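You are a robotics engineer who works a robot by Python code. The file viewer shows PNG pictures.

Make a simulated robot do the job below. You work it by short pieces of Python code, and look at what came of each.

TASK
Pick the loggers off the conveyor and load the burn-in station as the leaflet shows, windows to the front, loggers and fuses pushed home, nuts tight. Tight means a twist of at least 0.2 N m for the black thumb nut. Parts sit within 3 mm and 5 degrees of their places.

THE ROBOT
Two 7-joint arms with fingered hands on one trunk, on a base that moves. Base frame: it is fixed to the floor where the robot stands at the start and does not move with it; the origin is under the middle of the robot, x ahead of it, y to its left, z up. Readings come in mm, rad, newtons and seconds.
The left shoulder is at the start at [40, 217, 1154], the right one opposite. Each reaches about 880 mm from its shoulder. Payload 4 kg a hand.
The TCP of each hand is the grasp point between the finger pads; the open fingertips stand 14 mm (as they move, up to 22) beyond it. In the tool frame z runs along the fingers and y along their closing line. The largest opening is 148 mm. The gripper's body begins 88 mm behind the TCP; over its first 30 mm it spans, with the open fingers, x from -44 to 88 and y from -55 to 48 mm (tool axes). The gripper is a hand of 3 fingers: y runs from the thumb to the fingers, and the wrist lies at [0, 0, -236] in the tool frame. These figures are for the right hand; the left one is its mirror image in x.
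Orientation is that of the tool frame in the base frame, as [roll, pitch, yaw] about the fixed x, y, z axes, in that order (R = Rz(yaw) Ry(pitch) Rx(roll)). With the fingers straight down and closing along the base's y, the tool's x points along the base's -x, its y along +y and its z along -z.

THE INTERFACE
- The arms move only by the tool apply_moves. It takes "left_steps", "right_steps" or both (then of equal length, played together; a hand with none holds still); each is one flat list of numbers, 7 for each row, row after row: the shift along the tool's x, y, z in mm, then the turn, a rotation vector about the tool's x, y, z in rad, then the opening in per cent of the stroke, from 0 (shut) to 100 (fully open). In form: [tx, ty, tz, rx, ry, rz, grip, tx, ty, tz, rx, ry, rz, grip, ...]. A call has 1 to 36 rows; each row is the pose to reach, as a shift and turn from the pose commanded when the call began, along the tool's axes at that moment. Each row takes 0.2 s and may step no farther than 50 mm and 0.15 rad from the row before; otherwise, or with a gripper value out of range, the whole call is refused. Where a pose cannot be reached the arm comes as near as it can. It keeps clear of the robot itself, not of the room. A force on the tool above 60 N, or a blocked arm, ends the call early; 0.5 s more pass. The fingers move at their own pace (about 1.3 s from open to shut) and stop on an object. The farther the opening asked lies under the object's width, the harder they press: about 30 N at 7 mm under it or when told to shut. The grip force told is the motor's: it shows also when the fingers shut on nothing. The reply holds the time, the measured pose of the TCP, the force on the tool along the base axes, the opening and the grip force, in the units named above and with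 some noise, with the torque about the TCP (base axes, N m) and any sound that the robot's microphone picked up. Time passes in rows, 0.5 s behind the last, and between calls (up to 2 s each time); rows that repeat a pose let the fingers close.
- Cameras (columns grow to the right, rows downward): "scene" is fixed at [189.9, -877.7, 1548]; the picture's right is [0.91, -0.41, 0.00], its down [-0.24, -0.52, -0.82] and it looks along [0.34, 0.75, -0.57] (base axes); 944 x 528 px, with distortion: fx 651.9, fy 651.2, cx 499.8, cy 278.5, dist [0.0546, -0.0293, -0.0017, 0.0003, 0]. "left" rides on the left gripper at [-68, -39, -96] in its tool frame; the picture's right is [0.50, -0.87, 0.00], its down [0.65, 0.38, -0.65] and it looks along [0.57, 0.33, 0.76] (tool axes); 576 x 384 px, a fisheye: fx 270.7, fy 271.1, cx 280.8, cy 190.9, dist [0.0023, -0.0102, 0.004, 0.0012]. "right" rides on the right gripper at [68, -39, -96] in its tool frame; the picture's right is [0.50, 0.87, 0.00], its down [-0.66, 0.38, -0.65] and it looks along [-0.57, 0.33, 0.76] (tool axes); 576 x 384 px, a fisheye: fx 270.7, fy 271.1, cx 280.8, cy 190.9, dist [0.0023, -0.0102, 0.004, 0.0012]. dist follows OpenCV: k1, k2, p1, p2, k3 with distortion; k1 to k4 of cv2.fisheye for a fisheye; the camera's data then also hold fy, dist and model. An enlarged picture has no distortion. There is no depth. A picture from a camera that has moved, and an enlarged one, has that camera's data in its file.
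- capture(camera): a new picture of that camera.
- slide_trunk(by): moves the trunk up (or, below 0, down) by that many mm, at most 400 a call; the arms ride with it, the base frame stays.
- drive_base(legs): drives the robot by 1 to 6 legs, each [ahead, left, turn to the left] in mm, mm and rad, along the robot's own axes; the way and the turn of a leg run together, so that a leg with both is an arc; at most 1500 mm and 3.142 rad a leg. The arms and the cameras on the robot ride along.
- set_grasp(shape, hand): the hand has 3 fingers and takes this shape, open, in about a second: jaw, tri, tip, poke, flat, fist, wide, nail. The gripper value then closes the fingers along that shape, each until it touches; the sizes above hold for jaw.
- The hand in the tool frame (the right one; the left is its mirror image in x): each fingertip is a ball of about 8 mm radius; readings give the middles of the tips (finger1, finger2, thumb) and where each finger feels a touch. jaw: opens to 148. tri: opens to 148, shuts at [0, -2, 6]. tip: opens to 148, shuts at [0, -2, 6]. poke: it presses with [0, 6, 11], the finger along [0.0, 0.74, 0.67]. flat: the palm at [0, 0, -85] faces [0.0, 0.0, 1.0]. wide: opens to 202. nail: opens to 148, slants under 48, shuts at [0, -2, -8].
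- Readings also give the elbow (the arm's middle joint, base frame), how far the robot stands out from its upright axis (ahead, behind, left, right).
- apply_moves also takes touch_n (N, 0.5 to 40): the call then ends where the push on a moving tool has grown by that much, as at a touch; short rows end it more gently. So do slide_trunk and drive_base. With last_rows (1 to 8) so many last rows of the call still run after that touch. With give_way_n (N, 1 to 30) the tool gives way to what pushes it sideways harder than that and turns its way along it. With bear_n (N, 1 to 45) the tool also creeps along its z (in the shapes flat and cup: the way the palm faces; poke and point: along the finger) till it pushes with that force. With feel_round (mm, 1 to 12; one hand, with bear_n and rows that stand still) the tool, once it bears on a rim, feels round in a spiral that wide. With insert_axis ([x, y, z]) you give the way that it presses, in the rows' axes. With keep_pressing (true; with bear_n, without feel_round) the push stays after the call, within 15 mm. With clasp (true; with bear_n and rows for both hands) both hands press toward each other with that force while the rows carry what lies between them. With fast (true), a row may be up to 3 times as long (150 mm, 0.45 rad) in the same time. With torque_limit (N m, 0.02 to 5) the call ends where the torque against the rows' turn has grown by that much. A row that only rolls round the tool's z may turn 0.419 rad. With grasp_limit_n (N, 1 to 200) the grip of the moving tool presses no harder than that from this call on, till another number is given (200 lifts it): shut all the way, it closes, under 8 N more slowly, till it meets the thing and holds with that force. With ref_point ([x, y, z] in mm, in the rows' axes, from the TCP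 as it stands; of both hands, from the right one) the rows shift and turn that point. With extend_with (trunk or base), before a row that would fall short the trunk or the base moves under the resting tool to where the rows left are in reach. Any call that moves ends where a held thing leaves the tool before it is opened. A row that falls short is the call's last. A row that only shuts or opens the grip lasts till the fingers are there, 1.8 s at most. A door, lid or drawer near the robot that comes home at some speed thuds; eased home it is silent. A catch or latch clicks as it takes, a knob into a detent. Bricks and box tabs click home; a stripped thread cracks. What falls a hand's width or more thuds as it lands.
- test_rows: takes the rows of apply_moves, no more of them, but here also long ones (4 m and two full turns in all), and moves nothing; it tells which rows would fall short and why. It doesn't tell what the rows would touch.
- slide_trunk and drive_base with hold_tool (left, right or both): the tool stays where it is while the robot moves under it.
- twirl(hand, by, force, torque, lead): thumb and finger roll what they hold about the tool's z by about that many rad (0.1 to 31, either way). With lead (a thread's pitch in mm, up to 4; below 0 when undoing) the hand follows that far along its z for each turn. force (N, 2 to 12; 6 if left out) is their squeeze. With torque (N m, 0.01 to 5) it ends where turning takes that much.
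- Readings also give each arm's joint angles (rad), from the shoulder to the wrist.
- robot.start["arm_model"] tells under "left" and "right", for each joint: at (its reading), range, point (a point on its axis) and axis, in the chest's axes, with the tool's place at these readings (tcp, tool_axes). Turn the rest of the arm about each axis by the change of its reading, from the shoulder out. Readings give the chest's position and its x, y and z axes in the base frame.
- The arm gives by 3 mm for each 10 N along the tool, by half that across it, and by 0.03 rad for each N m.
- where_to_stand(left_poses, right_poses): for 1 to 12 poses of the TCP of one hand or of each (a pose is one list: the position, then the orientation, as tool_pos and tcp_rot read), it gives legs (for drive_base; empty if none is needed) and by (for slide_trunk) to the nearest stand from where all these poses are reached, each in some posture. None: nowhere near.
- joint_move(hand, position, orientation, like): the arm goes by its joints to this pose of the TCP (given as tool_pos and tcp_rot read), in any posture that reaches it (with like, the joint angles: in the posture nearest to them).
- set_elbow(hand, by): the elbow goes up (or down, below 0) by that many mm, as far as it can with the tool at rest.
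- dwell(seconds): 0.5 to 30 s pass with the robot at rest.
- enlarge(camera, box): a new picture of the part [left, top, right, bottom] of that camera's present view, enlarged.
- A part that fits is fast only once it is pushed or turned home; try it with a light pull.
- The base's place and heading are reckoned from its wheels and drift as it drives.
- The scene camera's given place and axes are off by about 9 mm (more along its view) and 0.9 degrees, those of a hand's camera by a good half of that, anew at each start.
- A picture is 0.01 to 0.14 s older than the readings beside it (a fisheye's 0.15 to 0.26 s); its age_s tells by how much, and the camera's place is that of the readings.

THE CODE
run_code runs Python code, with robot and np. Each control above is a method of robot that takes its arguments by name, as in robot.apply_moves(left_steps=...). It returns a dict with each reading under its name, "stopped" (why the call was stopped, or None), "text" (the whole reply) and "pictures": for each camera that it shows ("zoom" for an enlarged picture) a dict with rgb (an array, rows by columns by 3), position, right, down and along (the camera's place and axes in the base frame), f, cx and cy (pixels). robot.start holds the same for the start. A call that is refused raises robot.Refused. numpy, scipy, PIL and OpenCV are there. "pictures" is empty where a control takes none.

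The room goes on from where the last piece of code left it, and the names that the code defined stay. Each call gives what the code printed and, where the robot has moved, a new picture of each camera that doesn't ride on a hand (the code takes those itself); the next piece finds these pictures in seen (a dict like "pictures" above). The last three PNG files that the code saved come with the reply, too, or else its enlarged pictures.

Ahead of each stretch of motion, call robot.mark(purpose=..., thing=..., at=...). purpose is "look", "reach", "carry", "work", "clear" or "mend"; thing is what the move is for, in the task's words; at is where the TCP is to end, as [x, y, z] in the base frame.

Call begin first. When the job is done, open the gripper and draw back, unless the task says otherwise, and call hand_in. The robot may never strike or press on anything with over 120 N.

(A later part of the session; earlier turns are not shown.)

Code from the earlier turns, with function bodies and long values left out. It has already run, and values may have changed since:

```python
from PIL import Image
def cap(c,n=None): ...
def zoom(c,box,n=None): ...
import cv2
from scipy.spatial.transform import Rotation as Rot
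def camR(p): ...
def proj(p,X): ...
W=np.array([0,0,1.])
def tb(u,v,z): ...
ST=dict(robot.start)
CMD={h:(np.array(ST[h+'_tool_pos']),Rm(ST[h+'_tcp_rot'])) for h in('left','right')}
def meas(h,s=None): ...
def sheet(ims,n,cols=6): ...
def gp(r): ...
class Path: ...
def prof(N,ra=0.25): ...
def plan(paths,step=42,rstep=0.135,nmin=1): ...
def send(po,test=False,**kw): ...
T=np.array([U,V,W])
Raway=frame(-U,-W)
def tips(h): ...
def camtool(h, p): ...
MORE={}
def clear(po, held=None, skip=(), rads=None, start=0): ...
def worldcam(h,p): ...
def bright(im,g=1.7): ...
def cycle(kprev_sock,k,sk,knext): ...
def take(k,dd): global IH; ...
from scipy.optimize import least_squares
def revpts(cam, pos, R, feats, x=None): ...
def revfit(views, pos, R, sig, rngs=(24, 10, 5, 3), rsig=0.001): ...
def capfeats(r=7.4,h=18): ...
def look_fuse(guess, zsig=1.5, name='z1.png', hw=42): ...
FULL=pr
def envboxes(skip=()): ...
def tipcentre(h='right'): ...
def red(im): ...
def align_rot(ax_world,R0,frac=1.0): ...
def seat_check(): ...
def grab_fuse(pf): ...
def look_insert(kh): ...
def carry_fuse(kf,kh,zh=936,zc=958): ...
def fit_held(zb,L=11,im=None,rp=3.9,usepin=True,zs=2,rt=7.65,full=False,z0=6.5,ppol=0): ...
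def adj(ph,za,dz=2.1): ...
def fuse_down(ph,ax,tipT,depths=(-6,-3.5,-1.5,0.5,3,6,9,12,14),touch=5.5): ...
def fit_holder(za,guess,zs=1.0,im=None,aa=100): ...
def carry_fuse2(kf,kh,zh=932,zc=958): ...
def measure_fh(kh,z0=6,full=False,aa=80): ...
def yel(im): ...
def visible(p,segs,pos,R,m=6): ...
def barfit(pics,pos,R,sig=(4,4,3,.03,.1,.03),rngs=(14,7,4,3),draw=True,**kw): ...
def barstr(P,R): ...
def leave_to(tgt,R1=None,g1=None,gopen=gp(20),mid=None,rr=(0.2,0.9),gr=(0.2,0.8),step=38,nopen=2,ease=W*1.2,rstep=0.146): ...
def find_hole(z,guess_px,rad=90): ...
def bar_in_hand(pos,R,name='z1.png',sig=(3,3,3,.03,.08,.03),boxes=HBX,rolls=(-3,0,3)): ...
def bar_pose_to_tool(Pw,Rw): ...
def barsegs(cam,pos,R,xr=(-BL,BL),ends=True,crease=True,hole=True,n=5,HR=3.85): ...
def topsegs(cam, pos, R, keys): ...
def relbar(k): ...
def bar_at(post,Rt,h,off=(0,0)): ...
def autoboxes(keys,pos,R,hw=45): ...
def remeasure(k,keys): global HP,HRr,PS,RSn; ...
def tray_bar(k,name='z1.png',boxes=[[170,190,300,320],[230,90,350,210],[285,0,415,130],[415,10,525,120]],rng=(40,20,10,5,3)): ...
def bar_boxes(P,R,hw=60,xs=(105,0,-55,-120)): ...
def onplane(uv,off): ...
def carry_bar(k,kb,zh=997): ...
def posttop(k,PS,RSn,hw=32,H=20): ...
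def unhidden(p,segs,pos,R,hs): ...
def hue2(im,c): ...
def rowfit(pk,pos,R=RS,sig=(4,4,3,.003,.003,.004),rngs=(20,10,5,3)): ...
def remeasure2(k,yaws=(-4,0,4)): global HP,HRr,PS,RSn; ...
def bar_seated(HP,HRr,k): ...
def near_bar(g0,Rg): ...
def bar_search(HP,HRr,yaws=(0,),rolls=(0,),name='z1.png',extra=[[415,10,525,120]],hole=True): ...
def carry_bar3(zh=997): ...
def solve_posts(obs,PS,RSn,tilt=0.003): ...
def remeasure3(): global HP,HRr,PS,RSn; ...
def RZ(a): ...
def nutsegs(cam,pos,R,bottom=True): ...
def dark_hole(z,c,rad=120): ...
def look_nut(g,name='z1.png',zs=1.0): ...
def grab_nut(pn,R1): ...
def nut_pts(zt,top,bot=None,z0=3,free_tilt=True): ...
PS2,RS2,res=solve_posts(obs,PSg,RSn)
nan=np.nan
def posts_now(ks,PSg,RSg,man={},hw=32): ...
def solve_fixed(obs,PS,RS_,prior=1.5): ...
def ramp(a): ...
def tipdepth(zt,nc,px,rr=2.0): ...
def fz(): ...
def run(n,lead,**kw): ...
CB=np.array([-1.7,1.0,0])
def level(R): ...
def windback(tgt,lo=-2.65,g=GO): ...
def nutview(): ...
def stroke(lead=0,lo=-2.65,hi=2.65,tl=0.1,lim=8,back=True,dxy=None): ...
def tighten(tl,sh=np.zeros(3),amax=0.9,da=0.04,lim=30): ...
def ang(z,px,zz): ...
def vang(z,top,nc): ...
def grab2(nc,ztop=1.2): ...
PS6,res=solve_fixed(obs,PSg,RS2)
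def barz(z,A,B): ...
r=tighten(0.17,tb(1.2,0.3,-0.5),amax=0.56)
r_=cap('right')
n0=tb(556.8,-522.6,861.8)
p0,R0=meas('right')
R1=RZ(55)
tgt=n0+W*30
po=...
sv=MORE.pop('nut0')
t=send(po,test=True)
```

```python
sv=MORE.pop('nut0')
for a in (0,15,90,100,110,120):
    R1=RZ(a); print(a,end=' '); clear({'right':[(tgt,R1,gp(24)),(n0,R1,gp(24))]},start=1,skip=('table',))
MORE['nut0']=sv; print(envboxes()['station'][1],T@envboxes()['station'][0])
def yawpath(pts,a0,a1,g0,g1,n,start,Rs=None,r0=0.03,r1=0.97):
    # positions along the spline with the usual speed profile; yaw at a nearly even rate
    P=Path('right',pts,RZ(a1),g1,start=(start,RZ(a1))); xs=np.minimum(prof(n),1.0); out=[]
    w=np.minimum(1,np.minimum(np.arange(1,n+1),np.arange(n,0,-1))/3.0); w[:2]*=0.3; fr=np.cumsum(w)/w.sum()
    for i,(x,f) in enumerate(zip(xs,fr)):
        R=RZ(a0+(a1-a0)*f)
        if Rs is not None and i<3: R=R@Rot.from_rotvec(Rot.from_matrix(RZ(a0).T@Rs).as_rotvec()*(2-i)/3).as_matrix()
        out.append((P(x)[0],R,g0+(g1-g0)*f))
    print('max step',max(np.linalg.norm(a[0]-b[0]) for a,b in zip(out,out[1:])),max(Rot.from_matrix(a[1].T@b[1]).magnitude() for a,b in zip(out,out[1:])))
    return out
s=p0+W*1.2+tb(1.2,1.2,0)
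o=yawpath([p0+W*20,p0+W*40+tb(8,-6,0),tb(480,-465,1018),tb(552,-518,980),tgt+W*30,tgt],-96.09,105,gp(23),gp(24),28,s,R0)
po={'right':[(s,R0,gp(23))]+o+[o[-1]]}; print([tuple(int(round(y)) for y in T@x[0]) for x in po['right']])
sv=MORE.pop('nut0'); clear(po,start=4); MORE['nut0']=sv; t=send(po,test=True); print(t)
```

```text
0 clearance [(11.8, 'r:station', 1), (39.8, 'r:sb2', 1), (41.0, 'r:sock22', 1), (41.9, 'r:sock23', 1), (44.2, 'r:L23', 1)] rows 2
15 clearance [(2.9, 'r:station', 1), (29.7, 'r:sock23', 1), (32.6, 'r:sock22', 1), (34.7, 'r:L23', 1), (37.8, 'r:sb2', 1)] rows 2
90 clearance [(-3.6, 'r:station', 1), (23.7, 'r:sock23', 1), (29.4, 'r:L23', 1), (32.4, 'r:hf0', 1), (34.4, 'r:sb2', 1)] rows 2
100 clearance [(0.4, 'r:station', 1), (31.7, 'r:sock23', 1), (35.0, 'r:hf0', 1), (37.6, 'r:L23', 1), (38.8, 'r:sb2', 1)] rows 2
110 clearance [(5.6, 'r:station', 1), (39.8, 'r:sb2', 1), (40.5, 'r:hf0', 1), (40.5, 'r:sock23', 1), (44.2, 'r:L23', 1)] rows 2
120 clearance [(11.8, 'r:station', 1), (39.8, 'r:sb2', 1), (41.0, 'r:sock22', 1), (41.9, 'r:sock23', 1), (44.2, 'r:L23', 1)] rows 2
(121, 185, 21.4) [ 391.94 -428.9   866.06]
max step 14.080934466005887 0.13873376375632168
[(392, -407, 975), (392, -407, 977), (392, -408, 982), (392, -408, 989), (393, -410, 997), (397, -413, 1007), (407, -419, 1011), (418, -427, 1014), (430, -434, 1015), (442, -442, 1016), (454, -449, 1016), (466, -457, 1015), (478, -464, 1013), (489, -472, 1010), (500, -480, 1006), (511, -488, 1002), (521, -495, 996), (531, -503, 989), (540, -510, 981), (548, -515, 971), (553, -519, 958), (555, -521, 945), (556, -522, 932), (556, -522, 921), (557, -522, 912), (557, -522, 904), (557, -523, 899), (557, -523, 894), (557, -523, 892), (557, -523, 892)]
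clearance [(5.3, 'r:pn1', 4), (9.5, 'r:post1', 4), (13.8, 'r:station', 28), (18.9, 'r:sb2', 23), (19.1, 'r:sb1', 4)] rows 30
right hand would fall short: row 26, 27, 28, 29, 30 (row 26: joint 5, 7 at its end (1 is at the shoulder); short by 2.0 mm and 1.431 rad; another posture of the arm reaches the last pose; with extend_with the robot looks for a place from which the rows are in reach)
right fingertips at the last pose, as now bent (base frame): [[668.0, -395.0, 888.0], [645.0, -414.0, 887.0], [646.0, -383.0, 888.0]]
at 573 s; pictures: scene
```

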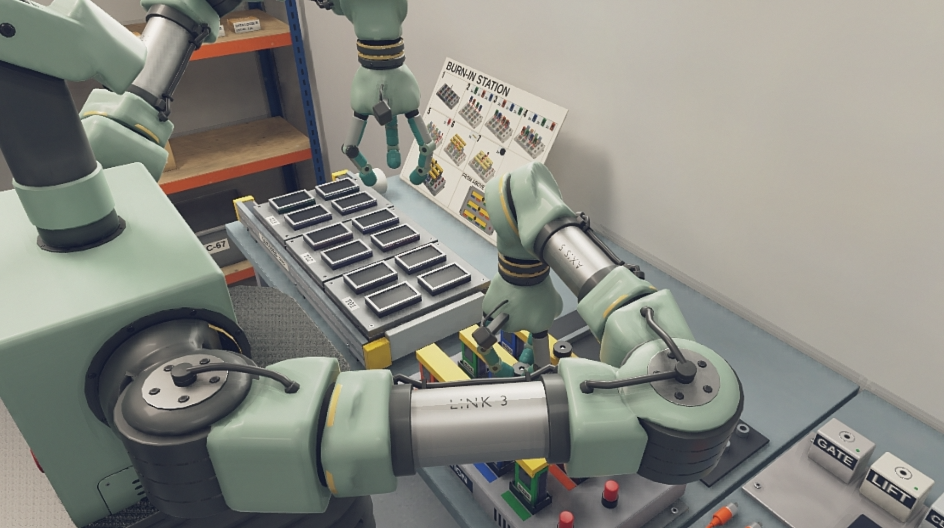

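```python
def rows(h,poses):
    p0,R0=CMD[h]; out=[]; prev=np.zeros(3)
    for p,R,g in poses:
        v=Rot.from_matrix(R0.T@R).as_rotvec(); n=np.linalg.norm(v)
        if n>1e-6:
            alt=v-2*np.pi*v/n
            if np.linalg.norm(alt-prev)<np.linalg.norm(v-prev): v=alt
        prev=v; out+=list(R0.T@(p-p0))+list(v)+[float(g)]
    return [float(x) for x in out]
o=yawpath([p0+W*20,p0+W*40+tb(8,-6,0),tb(480,-465,1018),tb(552,-518,980),tgt+W*30,tgt],-96.09,118,gp(23),gp(24),29,s,R0)
po={'right':[(s,R0,gp(23))]+o+[o[-1]]}
sv=MORE.pop('nut0'); clear(po,start=4); MORE['nut0']=sv; t=send(po,test=True); print(t)
if t.startswith('every'):
    robot.mark(purpose='reach',thing='black thumb nut',at=[float(x) for x in n0+W*0.5])
    r=send(po); print(ST['right_joint angles']); tips('right'); cap('right')
    zt=camtool('right',zoom('right',[253,112,323,182])); Image.fromarray(bright(zt['rgb'],2.4)).resize((1152,1152),Image.BICUBIC).save('z1.png')
    r_=cap('right'); Image.fromarray(bright(r_['rgb'],1.6)).resize((1152,768)).save('r.png')
```

```text
max step 13.592299991880815 0.14208577884003734
clearance [(4.2, 'r:pn1', 4), (8.8, 'r:post1', 4), (17.7, 'r:station', 27), (18.1, 'r:sb1', 4), (23.0, 'r:sb2', 23)] rows 31
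every row is in reach
t=580.1 stopped=None
 L [ 386.  -109.6 1139.9] F=[ 0.2 -0.  -0.4] open=54.7 gf=0.1 margin=0.45
 R [ 557.6 -522.   892.3] F=[-0.5  0.1  0. ] open=31.2 gf=0.1 margin=0.64
[1.717, 0.663, -1.923, 1.388, -1.881, 1.592, -1.826]
right tips [[19.8, 12.2, 5.9], [-20.1, 11.7, 5.9], [-0.6, -24.4, 5.6]] {'right_touch': [[8.4, 6.5, 3.5], [-12.0, 8.2, 5.6], [-0.6, -10.5, 4.8]]}
at 580 s; pictures: scene, z1.png, r.png
```

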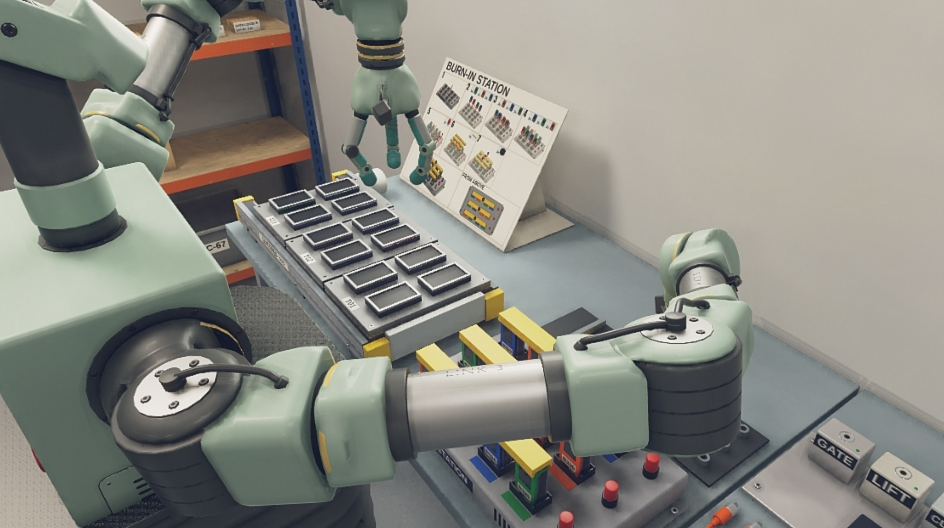

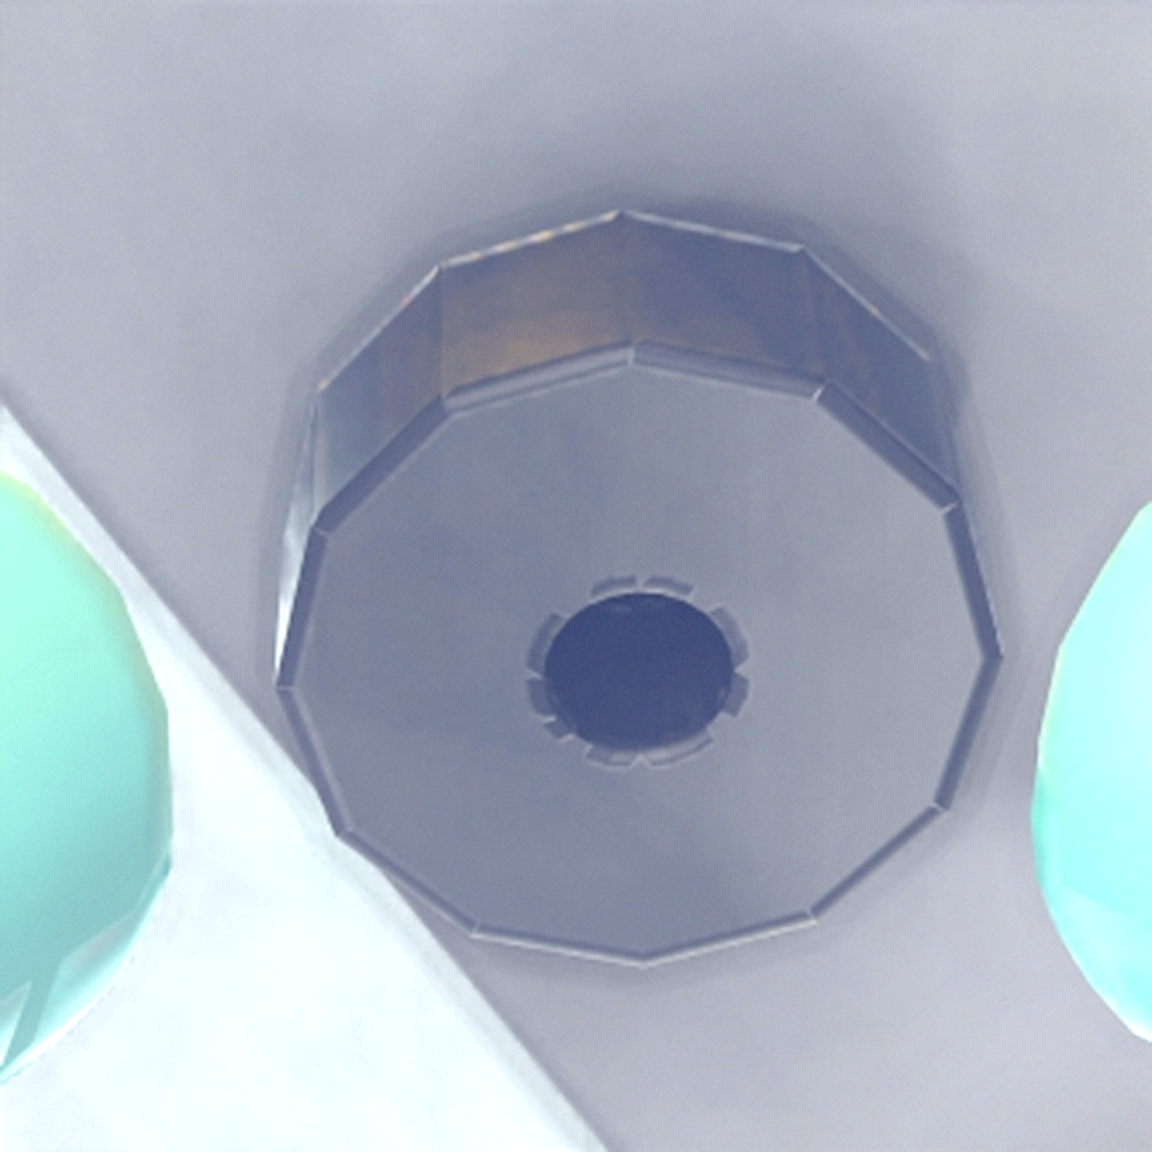

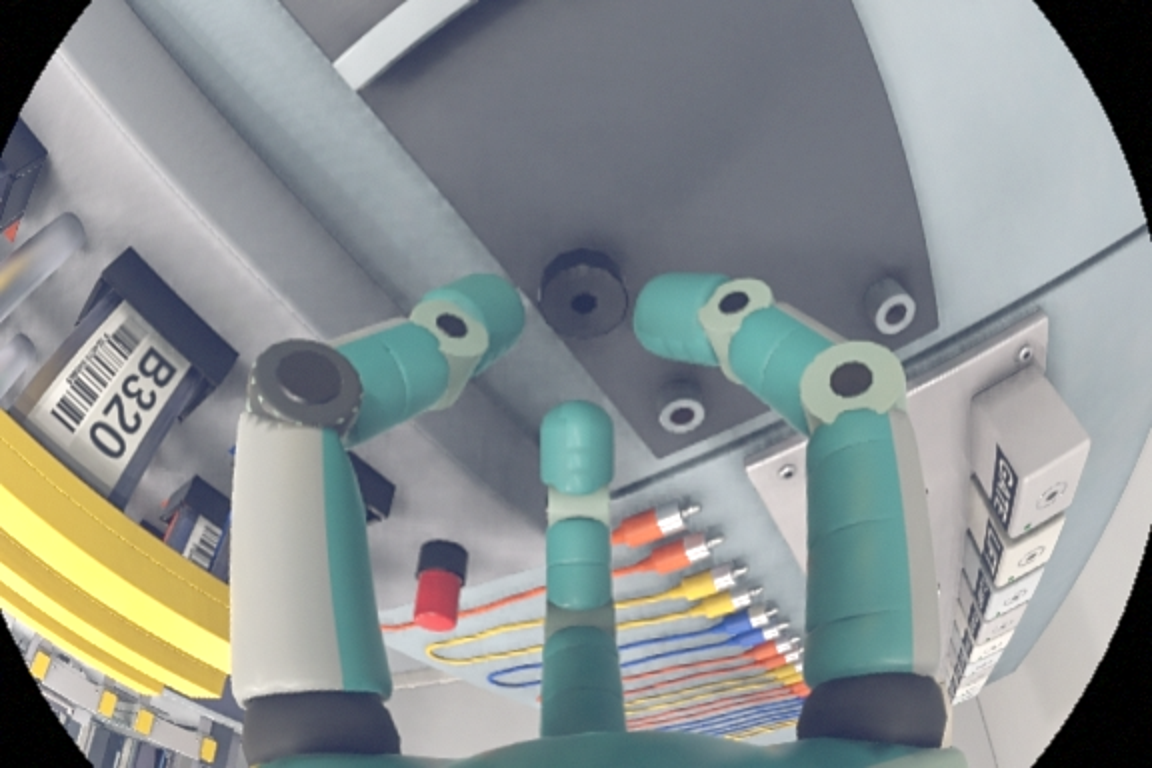

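```python
top=np.array([(446,402),(633,349),(821,387),(959,503),(1001,656),(948,810),(817,921),(645,967),(472,937),(337,835),(276,688),(316,528)])/2-.25
bot={0:np.array([440,265])/2-.25,1:np.array([621,210])/2-.25,2:np.array([804,246])/2-.25}
nc,na=nut_pts(zt,top,bot,z0=30); p,R=meas('right'); print(T@(p+R@nc))
```

```text
nut top in tool [-1.07  3.02 32.19] axis [ 0.19 -0.46] rms 0.8
[ 557.93 -525.2   860.11]
at 580 s; pictures: none, as the robot has not moved
```

```python
r=grab2(nc,ztop=2.6); zt=nutview()
```

```text
t=582.5 stopped=None
 L [ 386.1 -109.6 1139.9] F=[0.2 0.4 0. ] open=54.7 gf=0.1 margin=0.45
 R [ 557.8 -521.5  862.6] F=[ 0.6 -0.3 -0.1] open=21.6 gf=11.5 margin=0.64
  >> left_mean force: [0.12, 0.09, 0.01]
  >> right_mean force: [-0.1, -0.01, 0.12]
right tips [[14.9, 8.1, 5.8], [-14.5, 8.4, 6.0], [-0.1, -16.7, 5.4]] {'right_touch': [[10.3, 6.4, 4.5], [-11.4, 5.6, 5.9], [-0.3, -12.4, 4.1]]}
(array([0.12, 0.11]), np.float64(16.806507088129624))
at 583 s; pictures: scene, z1.png
```

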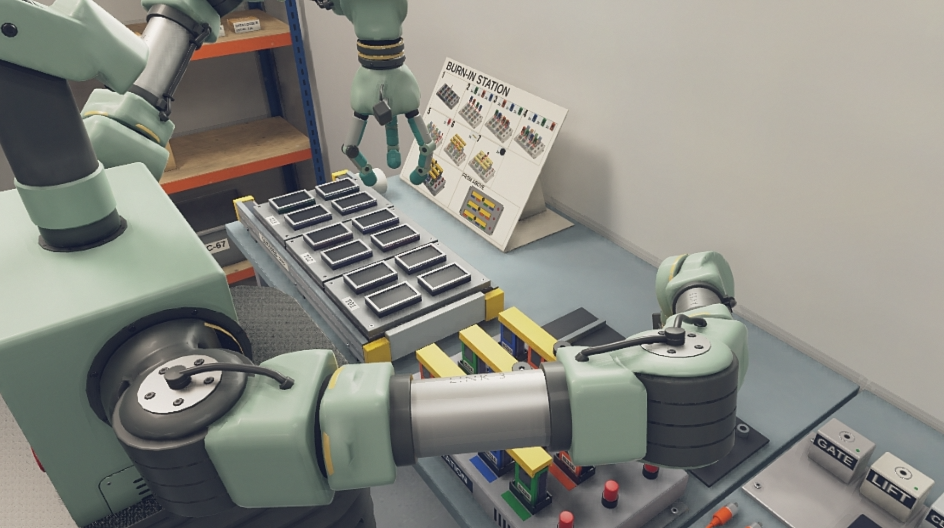

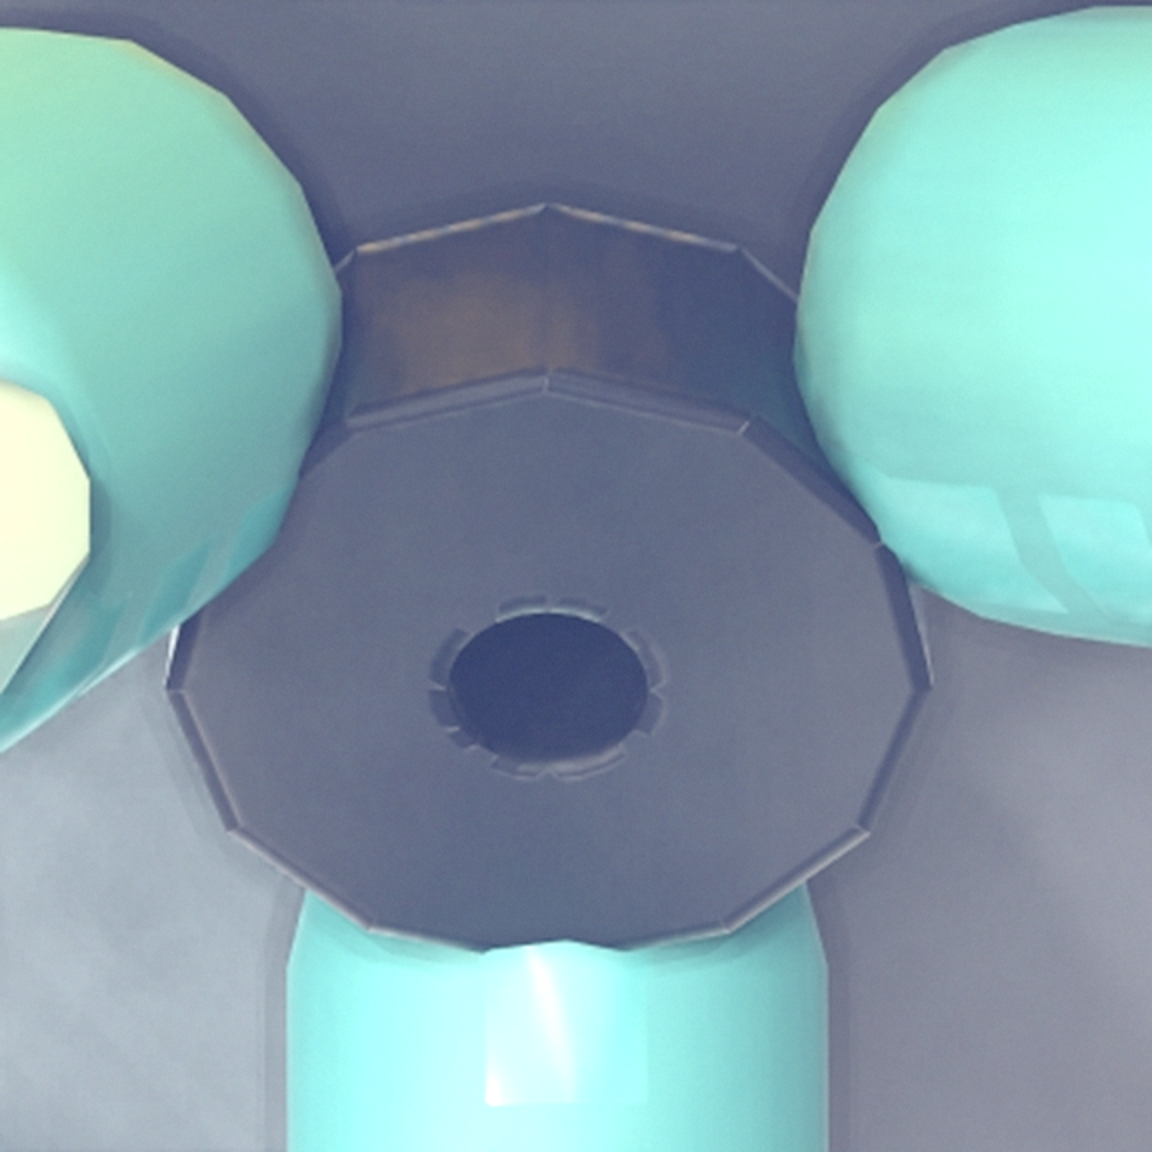

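```python
MORE.pop('nut0',None); p0,R0=meas('right')
R1=RZ(200); tgt=tb(323.2,-406.5,1007)
P=Path('right',[p0+W*25,p0+W*75,tb(540,-512,1000),tb(440,-460,1020),tb(342,-414,1018),tgt],R1,0,rr=(0.25,0.97))
po=plan([P],step=38,rstep=0.145); po['right'].append(po['right'][-1]); print([tuple(int(round(y)) for y in T@x[0]) for x in po['right']])
c=clear(po,held=('right',np.array([0,0,0.]),np.eye(3),(13,13,8),(0,0,8)),start=2); t=send(po,test=True); print(t)
if t.startswith('every') and c>8:
    robot.mark(purpose='carry',thing='black thumb nut',at=[float(x) for x in tb(323.2,-406.5,977)])
    r=send(po); tips('right'); print(ST['right_joint angles'])
    r_=cap('right'); Image.fromarray(bright(r_['rgb'],1.6)).resize((1152,768)).save('r.png')
    obs,ims=posts_now((0,),PS6,RS2)
    c=proj(worldcam('right',dict(FULL)),PS6+RS2@[-70,0,23])[0]; zm=worldcam('right',zoom('right',[c[0]-32,c[1]-32,c[0]+32,c[1]+32])); ims.append(bright(zm['rgb'],2.2))
    sheet(ims,'z2.png',2); zt=nutview()
```

```text
[(558, -522, 867), (558, -522, 876), (558, -522, 888), (558, -522, 905), (557, -521, 925), (554, -520, 946), (549, -517, 967), (540, -512, 986), (524, -504, 998), (506, -494, 1006), (487, -484, 1011), (468, -475, 1014), (449, -465, 1016), (429, -455, 1018), (410, -446, 1019), (390, -437, 1019), (371, -428, 1018), (356, -421, 1016), (343, -415, 1014), (333, -411, 1011), (327, -408, 1009), (323, -407, 1007), (323, -407, 1007)]
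clearance [(15.9, 'held:post0', 21), (17.9, 'held:table', 2), (19.3, 'r:post0', 22), (19.9, 'r:table', 2), (20.4, 'r:station', 2)] rows 23
every row is in reach
t=588.3 stopped=None
 L [ 386.  -109.3 1139.9] F=[0.9 0.8 0.5] open=54.7 gf=0.0 margin=0.45
 R [ 321.7 -407.4 1005.1] F=[0.8 0.5 0.2] open=22.1 gf=11.8 margin=0.17
right tips [[15.5, 9.1, 5.9], [-14.5, 8.4, 6.0], [0.3, -18.6, 4.5]] {'right_touch': [[10.1, 7.0, 5.3], [-10.8, 6.3, 6.3], [-0.4, -12.1, 5.1]]}
[2.026, 0.698, -1.798, 2.339, -1.772, 1.665, -2.407]
post 0 tip rel. model [-0.65  0.16  0.  ] score 5.1
at 588 s; pictures: scene, r.png, z2.png, z1.png
```

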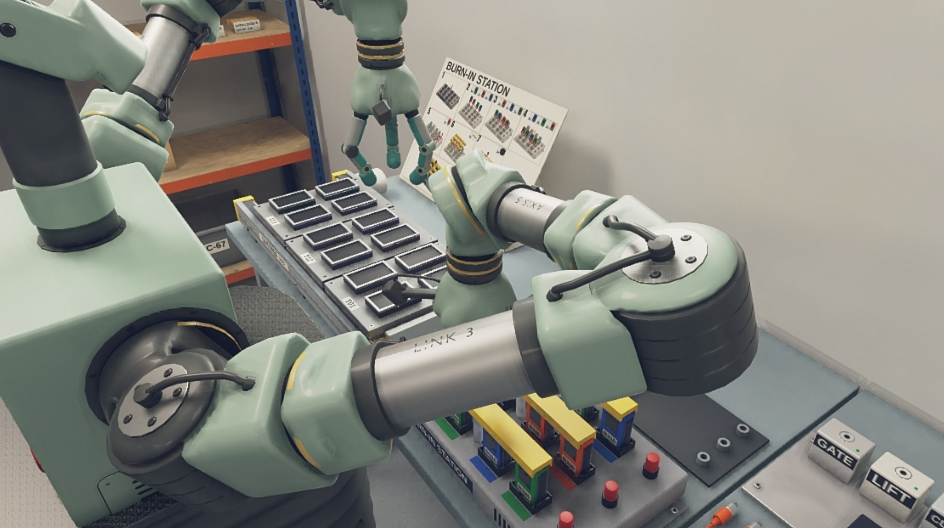

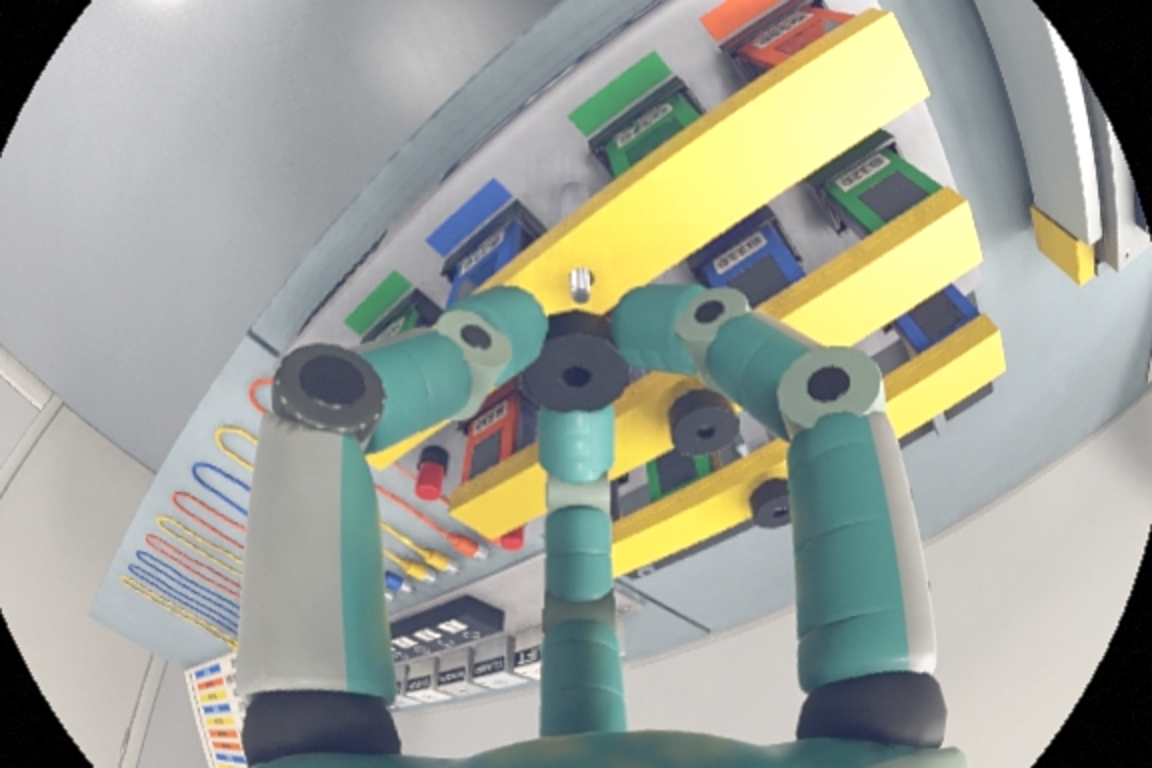

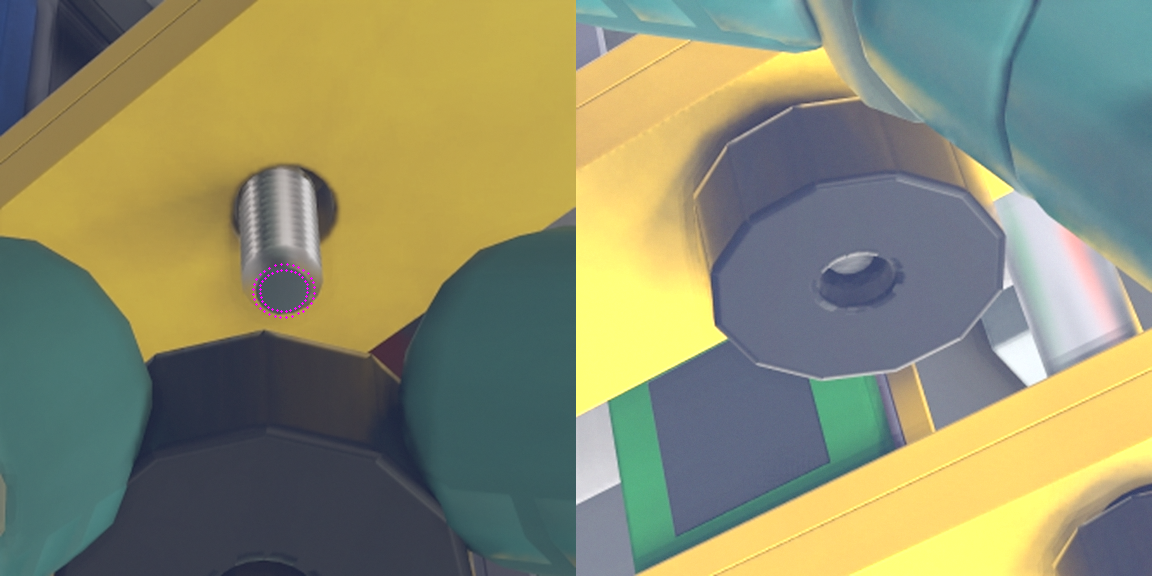

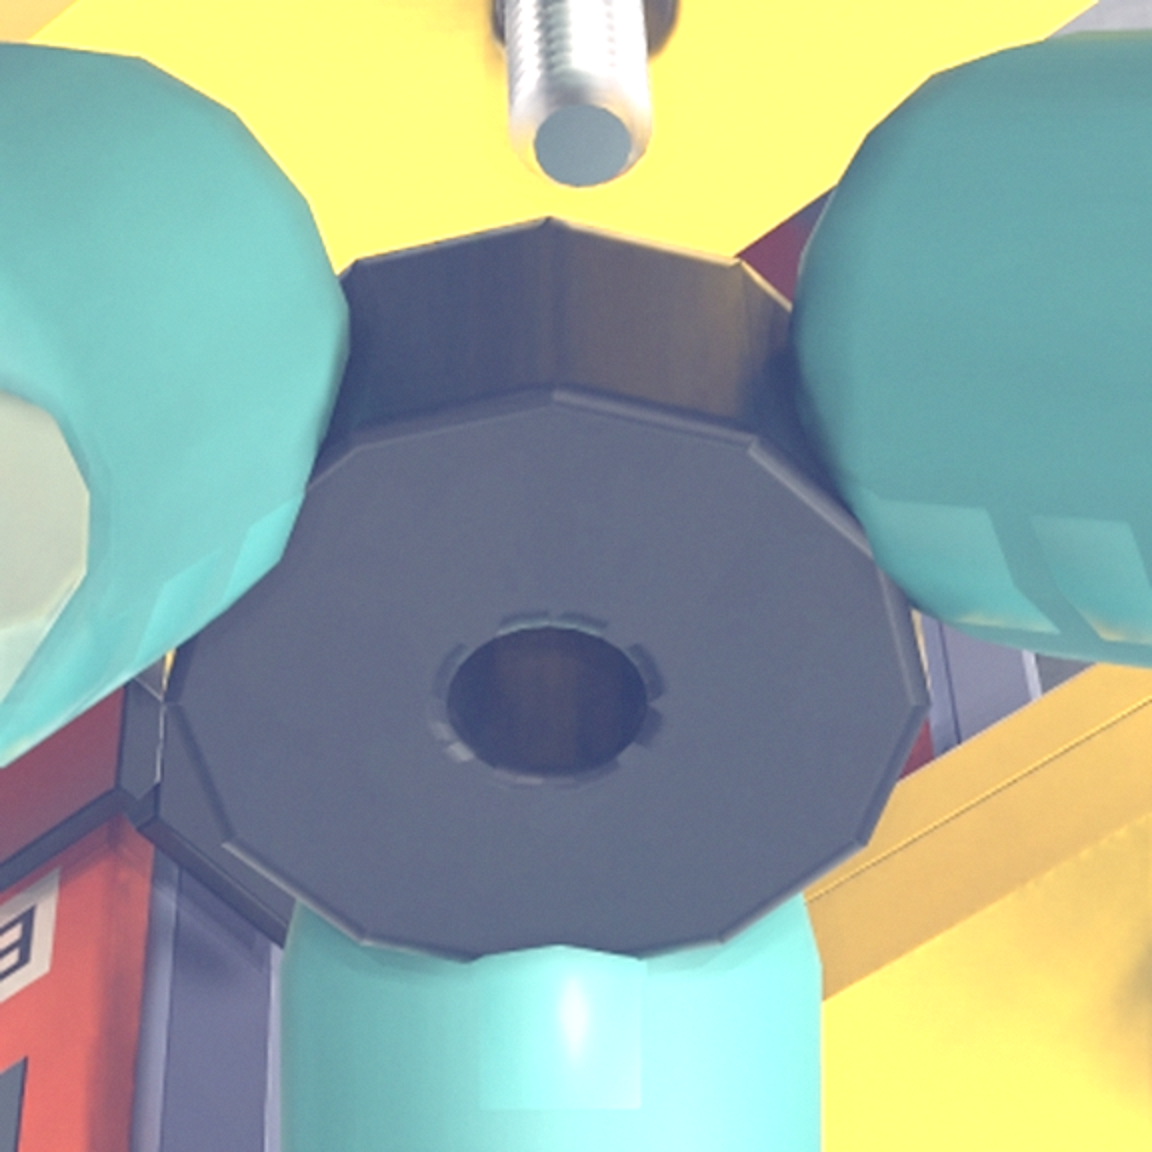

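```python
top=np.array([(350,438),(552,394),(755,439),(nan,nan),(928,708),(866,847),(726,944),(nan,nan),(362,945),(221,845),(165,703),(nan,nan)])/2-.25
bot={0:np.array([353,261])/2-.25,1:np.array([551,217])/2-.25,2:np.array([741,259])/2-.25}
nc,na=nut_pts(zt,top,bot); NB=nc+na*15.3; p,R=meas('right')
def w_(z): 
    q=dict(z); q['position']=p+R@z['position']; q['right'],q['down'],q['along']=(R@camR(z)).T; return q
ztw=w_(zt)
def res(x): return np.r_[x/2.0,proj(ztw,PS6+x+RS2@[-140,0,20])[0]-(np.array([582,145.5])/2-.25),(proj(zm,PS6+x+RS2@[-70,0,23.2])[0]-[281.5,280])/2]
s=least_squares(res,np.zeros(3)); PS7=PS6+s.x; tipw=PS7+RS2@[-140,0,20]; d=tipw-(p+R@NB); print(T@tipw,s.fun,'needed',T@d,'post in tool',R.T@(tipw-p), 'tool tilt',np.degrees((R.T@-W)[:2]))
```

```text
nut top in tool [-2.73  0.34 -0.35] axis [1.02 0.36] rms 0.9
[ 324.06 -407.8   970.26] [-0.39  0.02  0.04  0.21 -0.15 -0.44  0.33] needed [  1.17   1.75 -19.9 ] post in tool [-1.17  2.16 34.84] tool tilt [0.11 0.09]
at 588 s; pictures: none, as the robot has not moved
```

```python
lat=d-W*(d@W); dz=d@W+3.0
r=send({'right':[(p+lat*a+W*dz*b,R,0) for a,b in((.7,.2),(1,.55),(1,.88),(1,1),(1,1))]})
def stage2():
    cap('right'); p,R=meas('right'); zt2=camtool('right',zoom('right',[250,120,330,200])); im=bright(zt2['rgb'],1.5).copy()
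    c=proj(worldcam('right',dict(FULL)),PS7+RS2@[-70,0,23])[0]; zm=worldcam('right',zoom('right',[c[0]-32,c[1]-32,c[0]+32,c[1]+32]))
    an=np.linspace(0,2*np.pi,40)
    for h in(-13.3,-8):
        for x,y in proj(zt2,(tipw+W*h+3*np.c_[np.cos(an),np.sin(an),0*an]-p)@R): cv2.circle(im,(int(x),int(y)),1,(255,0,255),-1)
    sheet([im,bright(zm['rgb'],2.2)],'z2.png',2); print('needed by readings',T@(tipw-(p+R@NB)),'middle nut expected at',proj(zm,PS7+RS2@[-70,0,23.2])); return zt2,zm
zt2,zm2=stage2()
```

```text
t=589.5 stopped=None
 L [ 386.  -109.3 1139.8] F=[ 0.5 -0.2 -0.3] open=54.7 gf=0.1 margin=0.45
 R [ 324.8 -406.   987.8] F=[ 0.5  0.6 -0.5] open=22.1 gf=11.9 margin=0.16
needed by readings [-2.1   0.37 -2.61] middle nut expected at [[274.94 281.23]]
at 589 s; pictures: scene, z2.png
```

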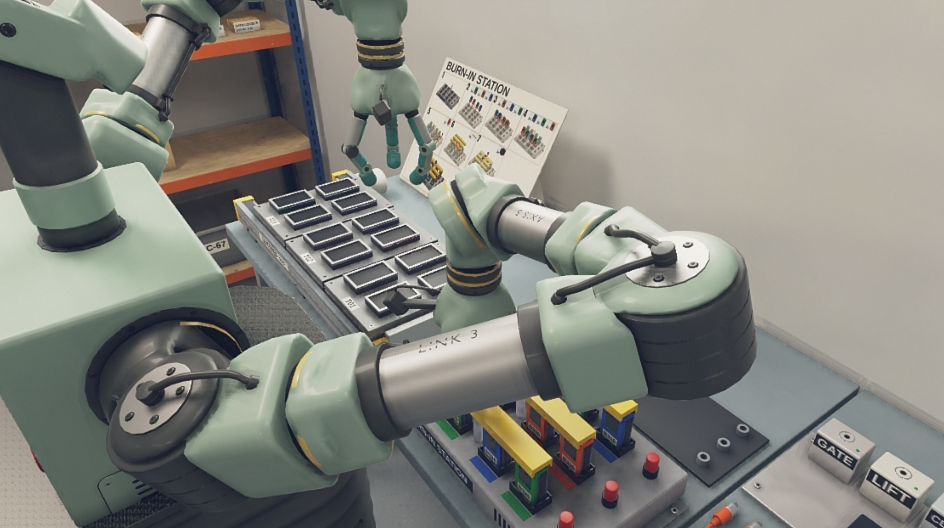

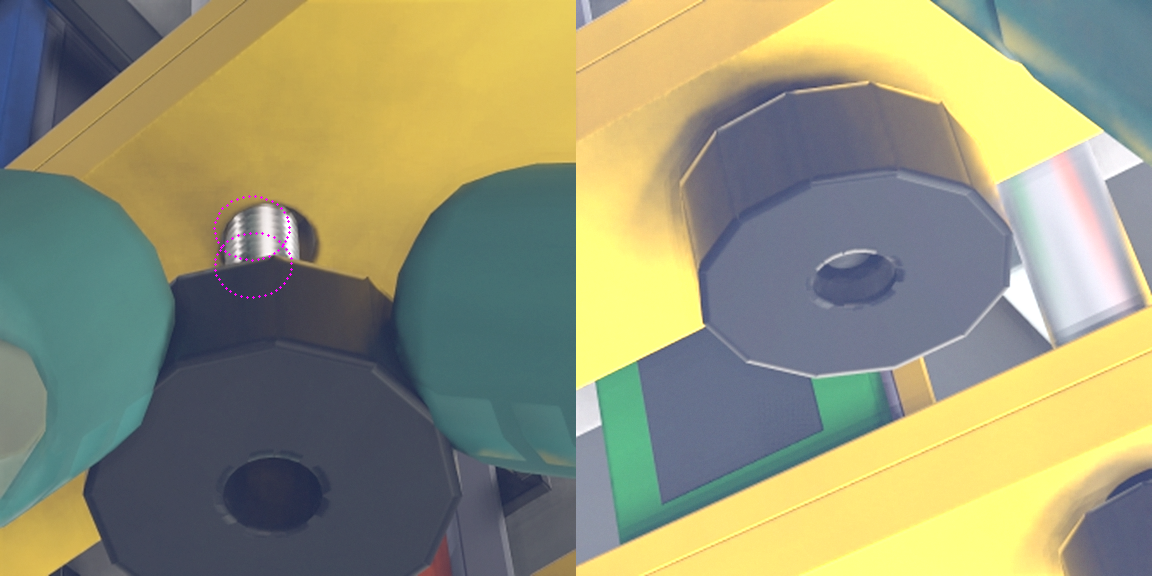

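```python
p,R=meas('right'); z2w=w_(zt2)
def res(x): 
    a=proj(z2w,tipw+x-W*10.2)[0]; return np.r_[x/[2,2,0.7],(a[0]-262)/1.0,(proj(zm2,PS7+x+RS2@[-70,0,23.2])[0]-[279.0-0.9,277.5+0.7])/1.5]
s=least_squares(res,np.zeros(3)); d=tipw+s.x-(p+R@NB); print(T@s.x,s.fun,'needed',T@d, proj(z2w,tipw+s.x-W*10.2))
```

```text
[ 1.1   0.   -0.99] [ 0.54  0.11 -1.41 -0.47  0.71  0.14] needed [-1.    0.37 -3.59] [[261.53 252.14]]
at 589 s; pictures: none, as the robot has not moved
```

```python
lat=tb(-0.8,0.0,0); zt0=p[2]+d@W; off=np.r_[(NB-CB)[:2],0]; po=[]
for i,dz in enumerate((-1.5,-3.2,-4.8,-6.5,-8.5,-10.5,-12,-13.3,-14.6)):
    Ri=R@Rot.from_rotvec([0,0,-0.04*(i+1)]).as_matrix(); po.append((p+lat+W*dz+R@off-Ri@off,Ri,0))
r=send({'right':po},touch_n=3.5)
p1,R1_=meas('right'); print('sunk below tip level',zt0-p1[2]); tips('right'); print(ST['right_joint angles']); zt2=nutview()
```

```text
t=592.0 stopped=stopped in row 9 (right hand): the force on the tool changed by as much as was asked; the commanded pose now lies on the row's line, as far along as the tool got
 L [ 386.  -109.2 1139.8] F=[-0.1  0.1 -0.6] open=54.7 gf=0.1 margin=0.45
 R [ 322.3 -405.1  975.9] F=[0.4 1.  0.4] open=21.6 gf=12.3 margin=0.15
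sunk below tip level 8.30531821006025
right tips [[14.9, 8.6, 5.8], [-16.4, 8.9, 6.1], [-0.3, -16.6, 5.3]] {'right_touch': [[9.0, 6.9, 5.5], [-11.1, 5.8, 6.2], [-0.8, -12.2, 5.2]]}
[1.983, 0.688, -1.848, 2.363, -1.834, 1.6, -2.669]
at 592 s; pictures: scene, z1.png
```

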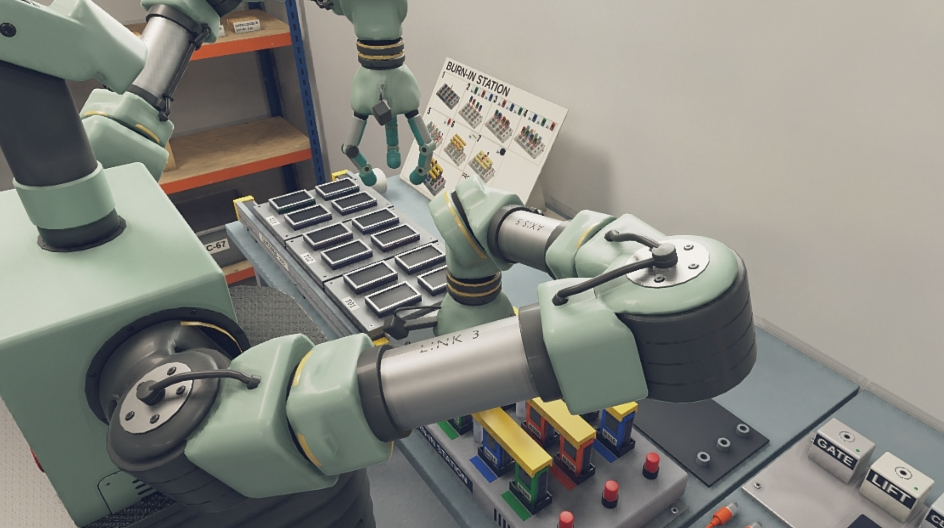

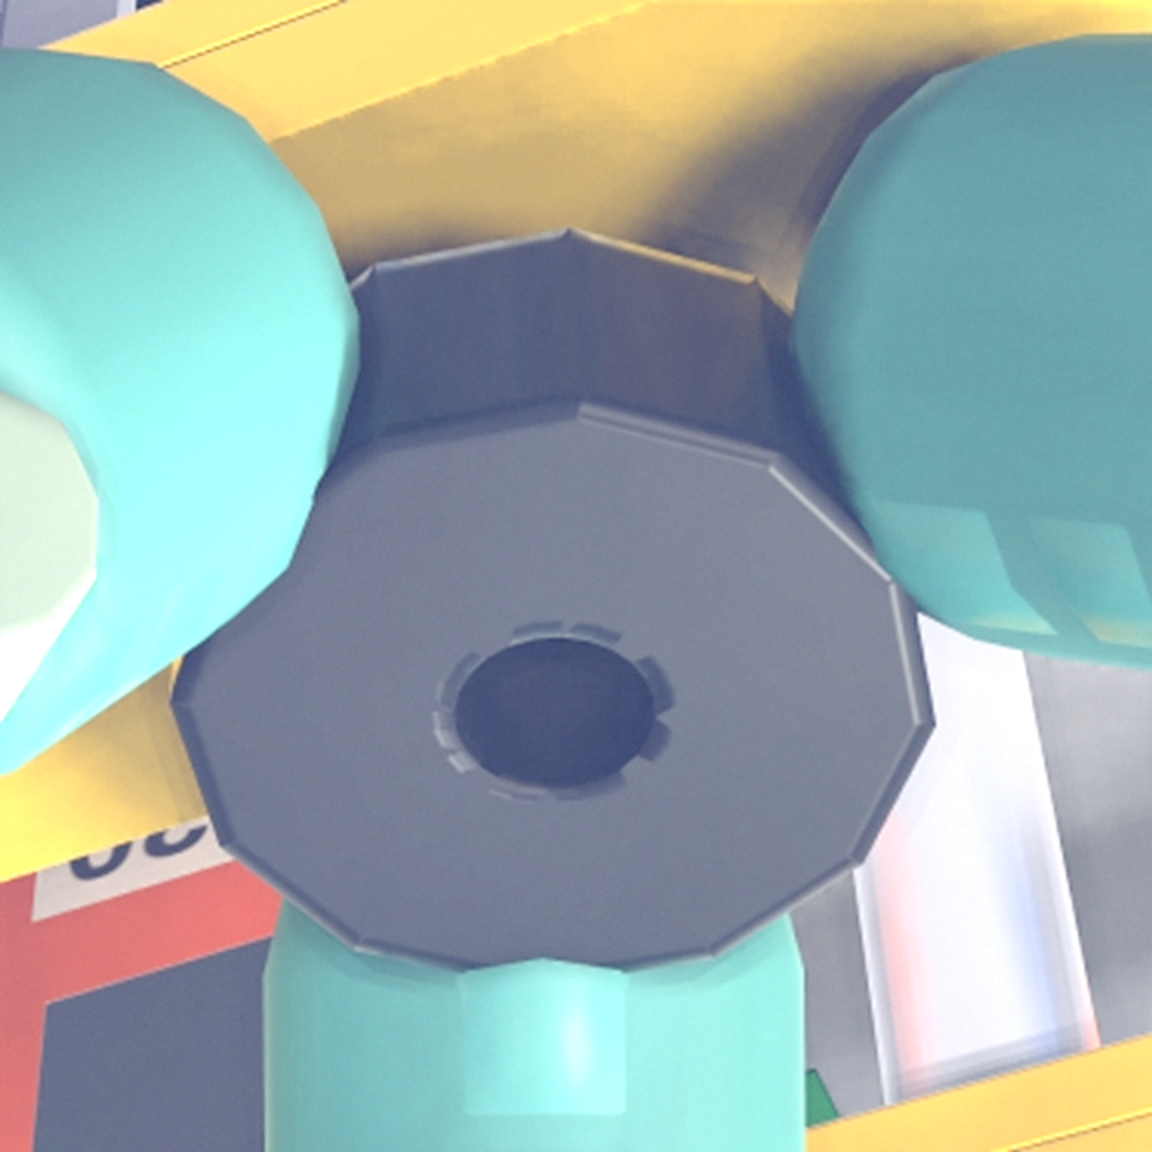

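```python
q7=ST['right_joint angles'][6]; st=[[0,0,a/6.283,0,0,a,0] for a in ramp(2.75-q7)]
t=robot.test_rows(right_steps=[float(x) for s_ in st for x in s_])['text']; print(t)
if t.startswith('every'):
    robot.mark(purpose='work',thing='black thumb nut',at=[float(x) for x in p1-W*2.4])
    r=stroke(1.0,back=False,hi=2.75,lim=10)
    if not r['stopped'] and np.linalg.norm(fz())<6: r=stroke(0.7,lo=-2.8,hi=2.75,lim=10)
    zt2=nutview(); print(ST['right_elbow'])
```

```text
every row is in reach
right fingertips at the last pose, as now bent (base frame): [[383.0, -325.0, 969.0], [413.0, -320.0, 969.0], [402.0, -348.0, 970.0]]
rows 14 dt 3.3 q [1.482, 0.674, -1.234, 2.367, -2.264, 2.297, 2.482] torque [0.01, 0.03, 0.03]
t=595.3 stopped=None
 L [ 384.9 -108.9 1140. ] F=[ 0.9 -0.3 -0.6] open=54.7 gf=0.0 margin=0.45
 R [ 321.8 -406.6  976.6] F=[1.2 2.6 0.8] open=22.2 gf=10.2 margin=0.15
right tips [[15.8, 9.7, 5.1], [-16.7, 8.5, 5.9], [0.4, -18.1, 5.6]] {'right_touch': [[8.9, 6.3, 5.0], [-12.0, 4.4, 6.1], [-0.9, -11.9, 4.6]]}
rows 31 dt 8.3 q [1.443, 0.663, -1.19, 2.368, -2.314, 2.358, 2.714] torque [0.03, -0.01, 0.02]
t=603.6 stopped=None
 L [ 385.2 -109.1 1139.9] F=[-0.4  0.4 -0.1] open=54.7 gf=0.0 margin=0.45
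 R [ 322.4 -405.8  973.9] F=[2.2 0.3 0.5] open=22.2 gf=9.3 margin=0.15
right tips [[14.6, 9.5, 5.0], [-16.7, 8.9, 5.8], [0.4, -18.1, 5.6]] {'right_touch': [[9.7, 4.3, 4.9], [-12.6, 5.5, 5.7], [1.1, -13.5, 5.3]]}
[457.5, -590.7, 1128.6]
at 604 s; pictures: scene, z1.png
```

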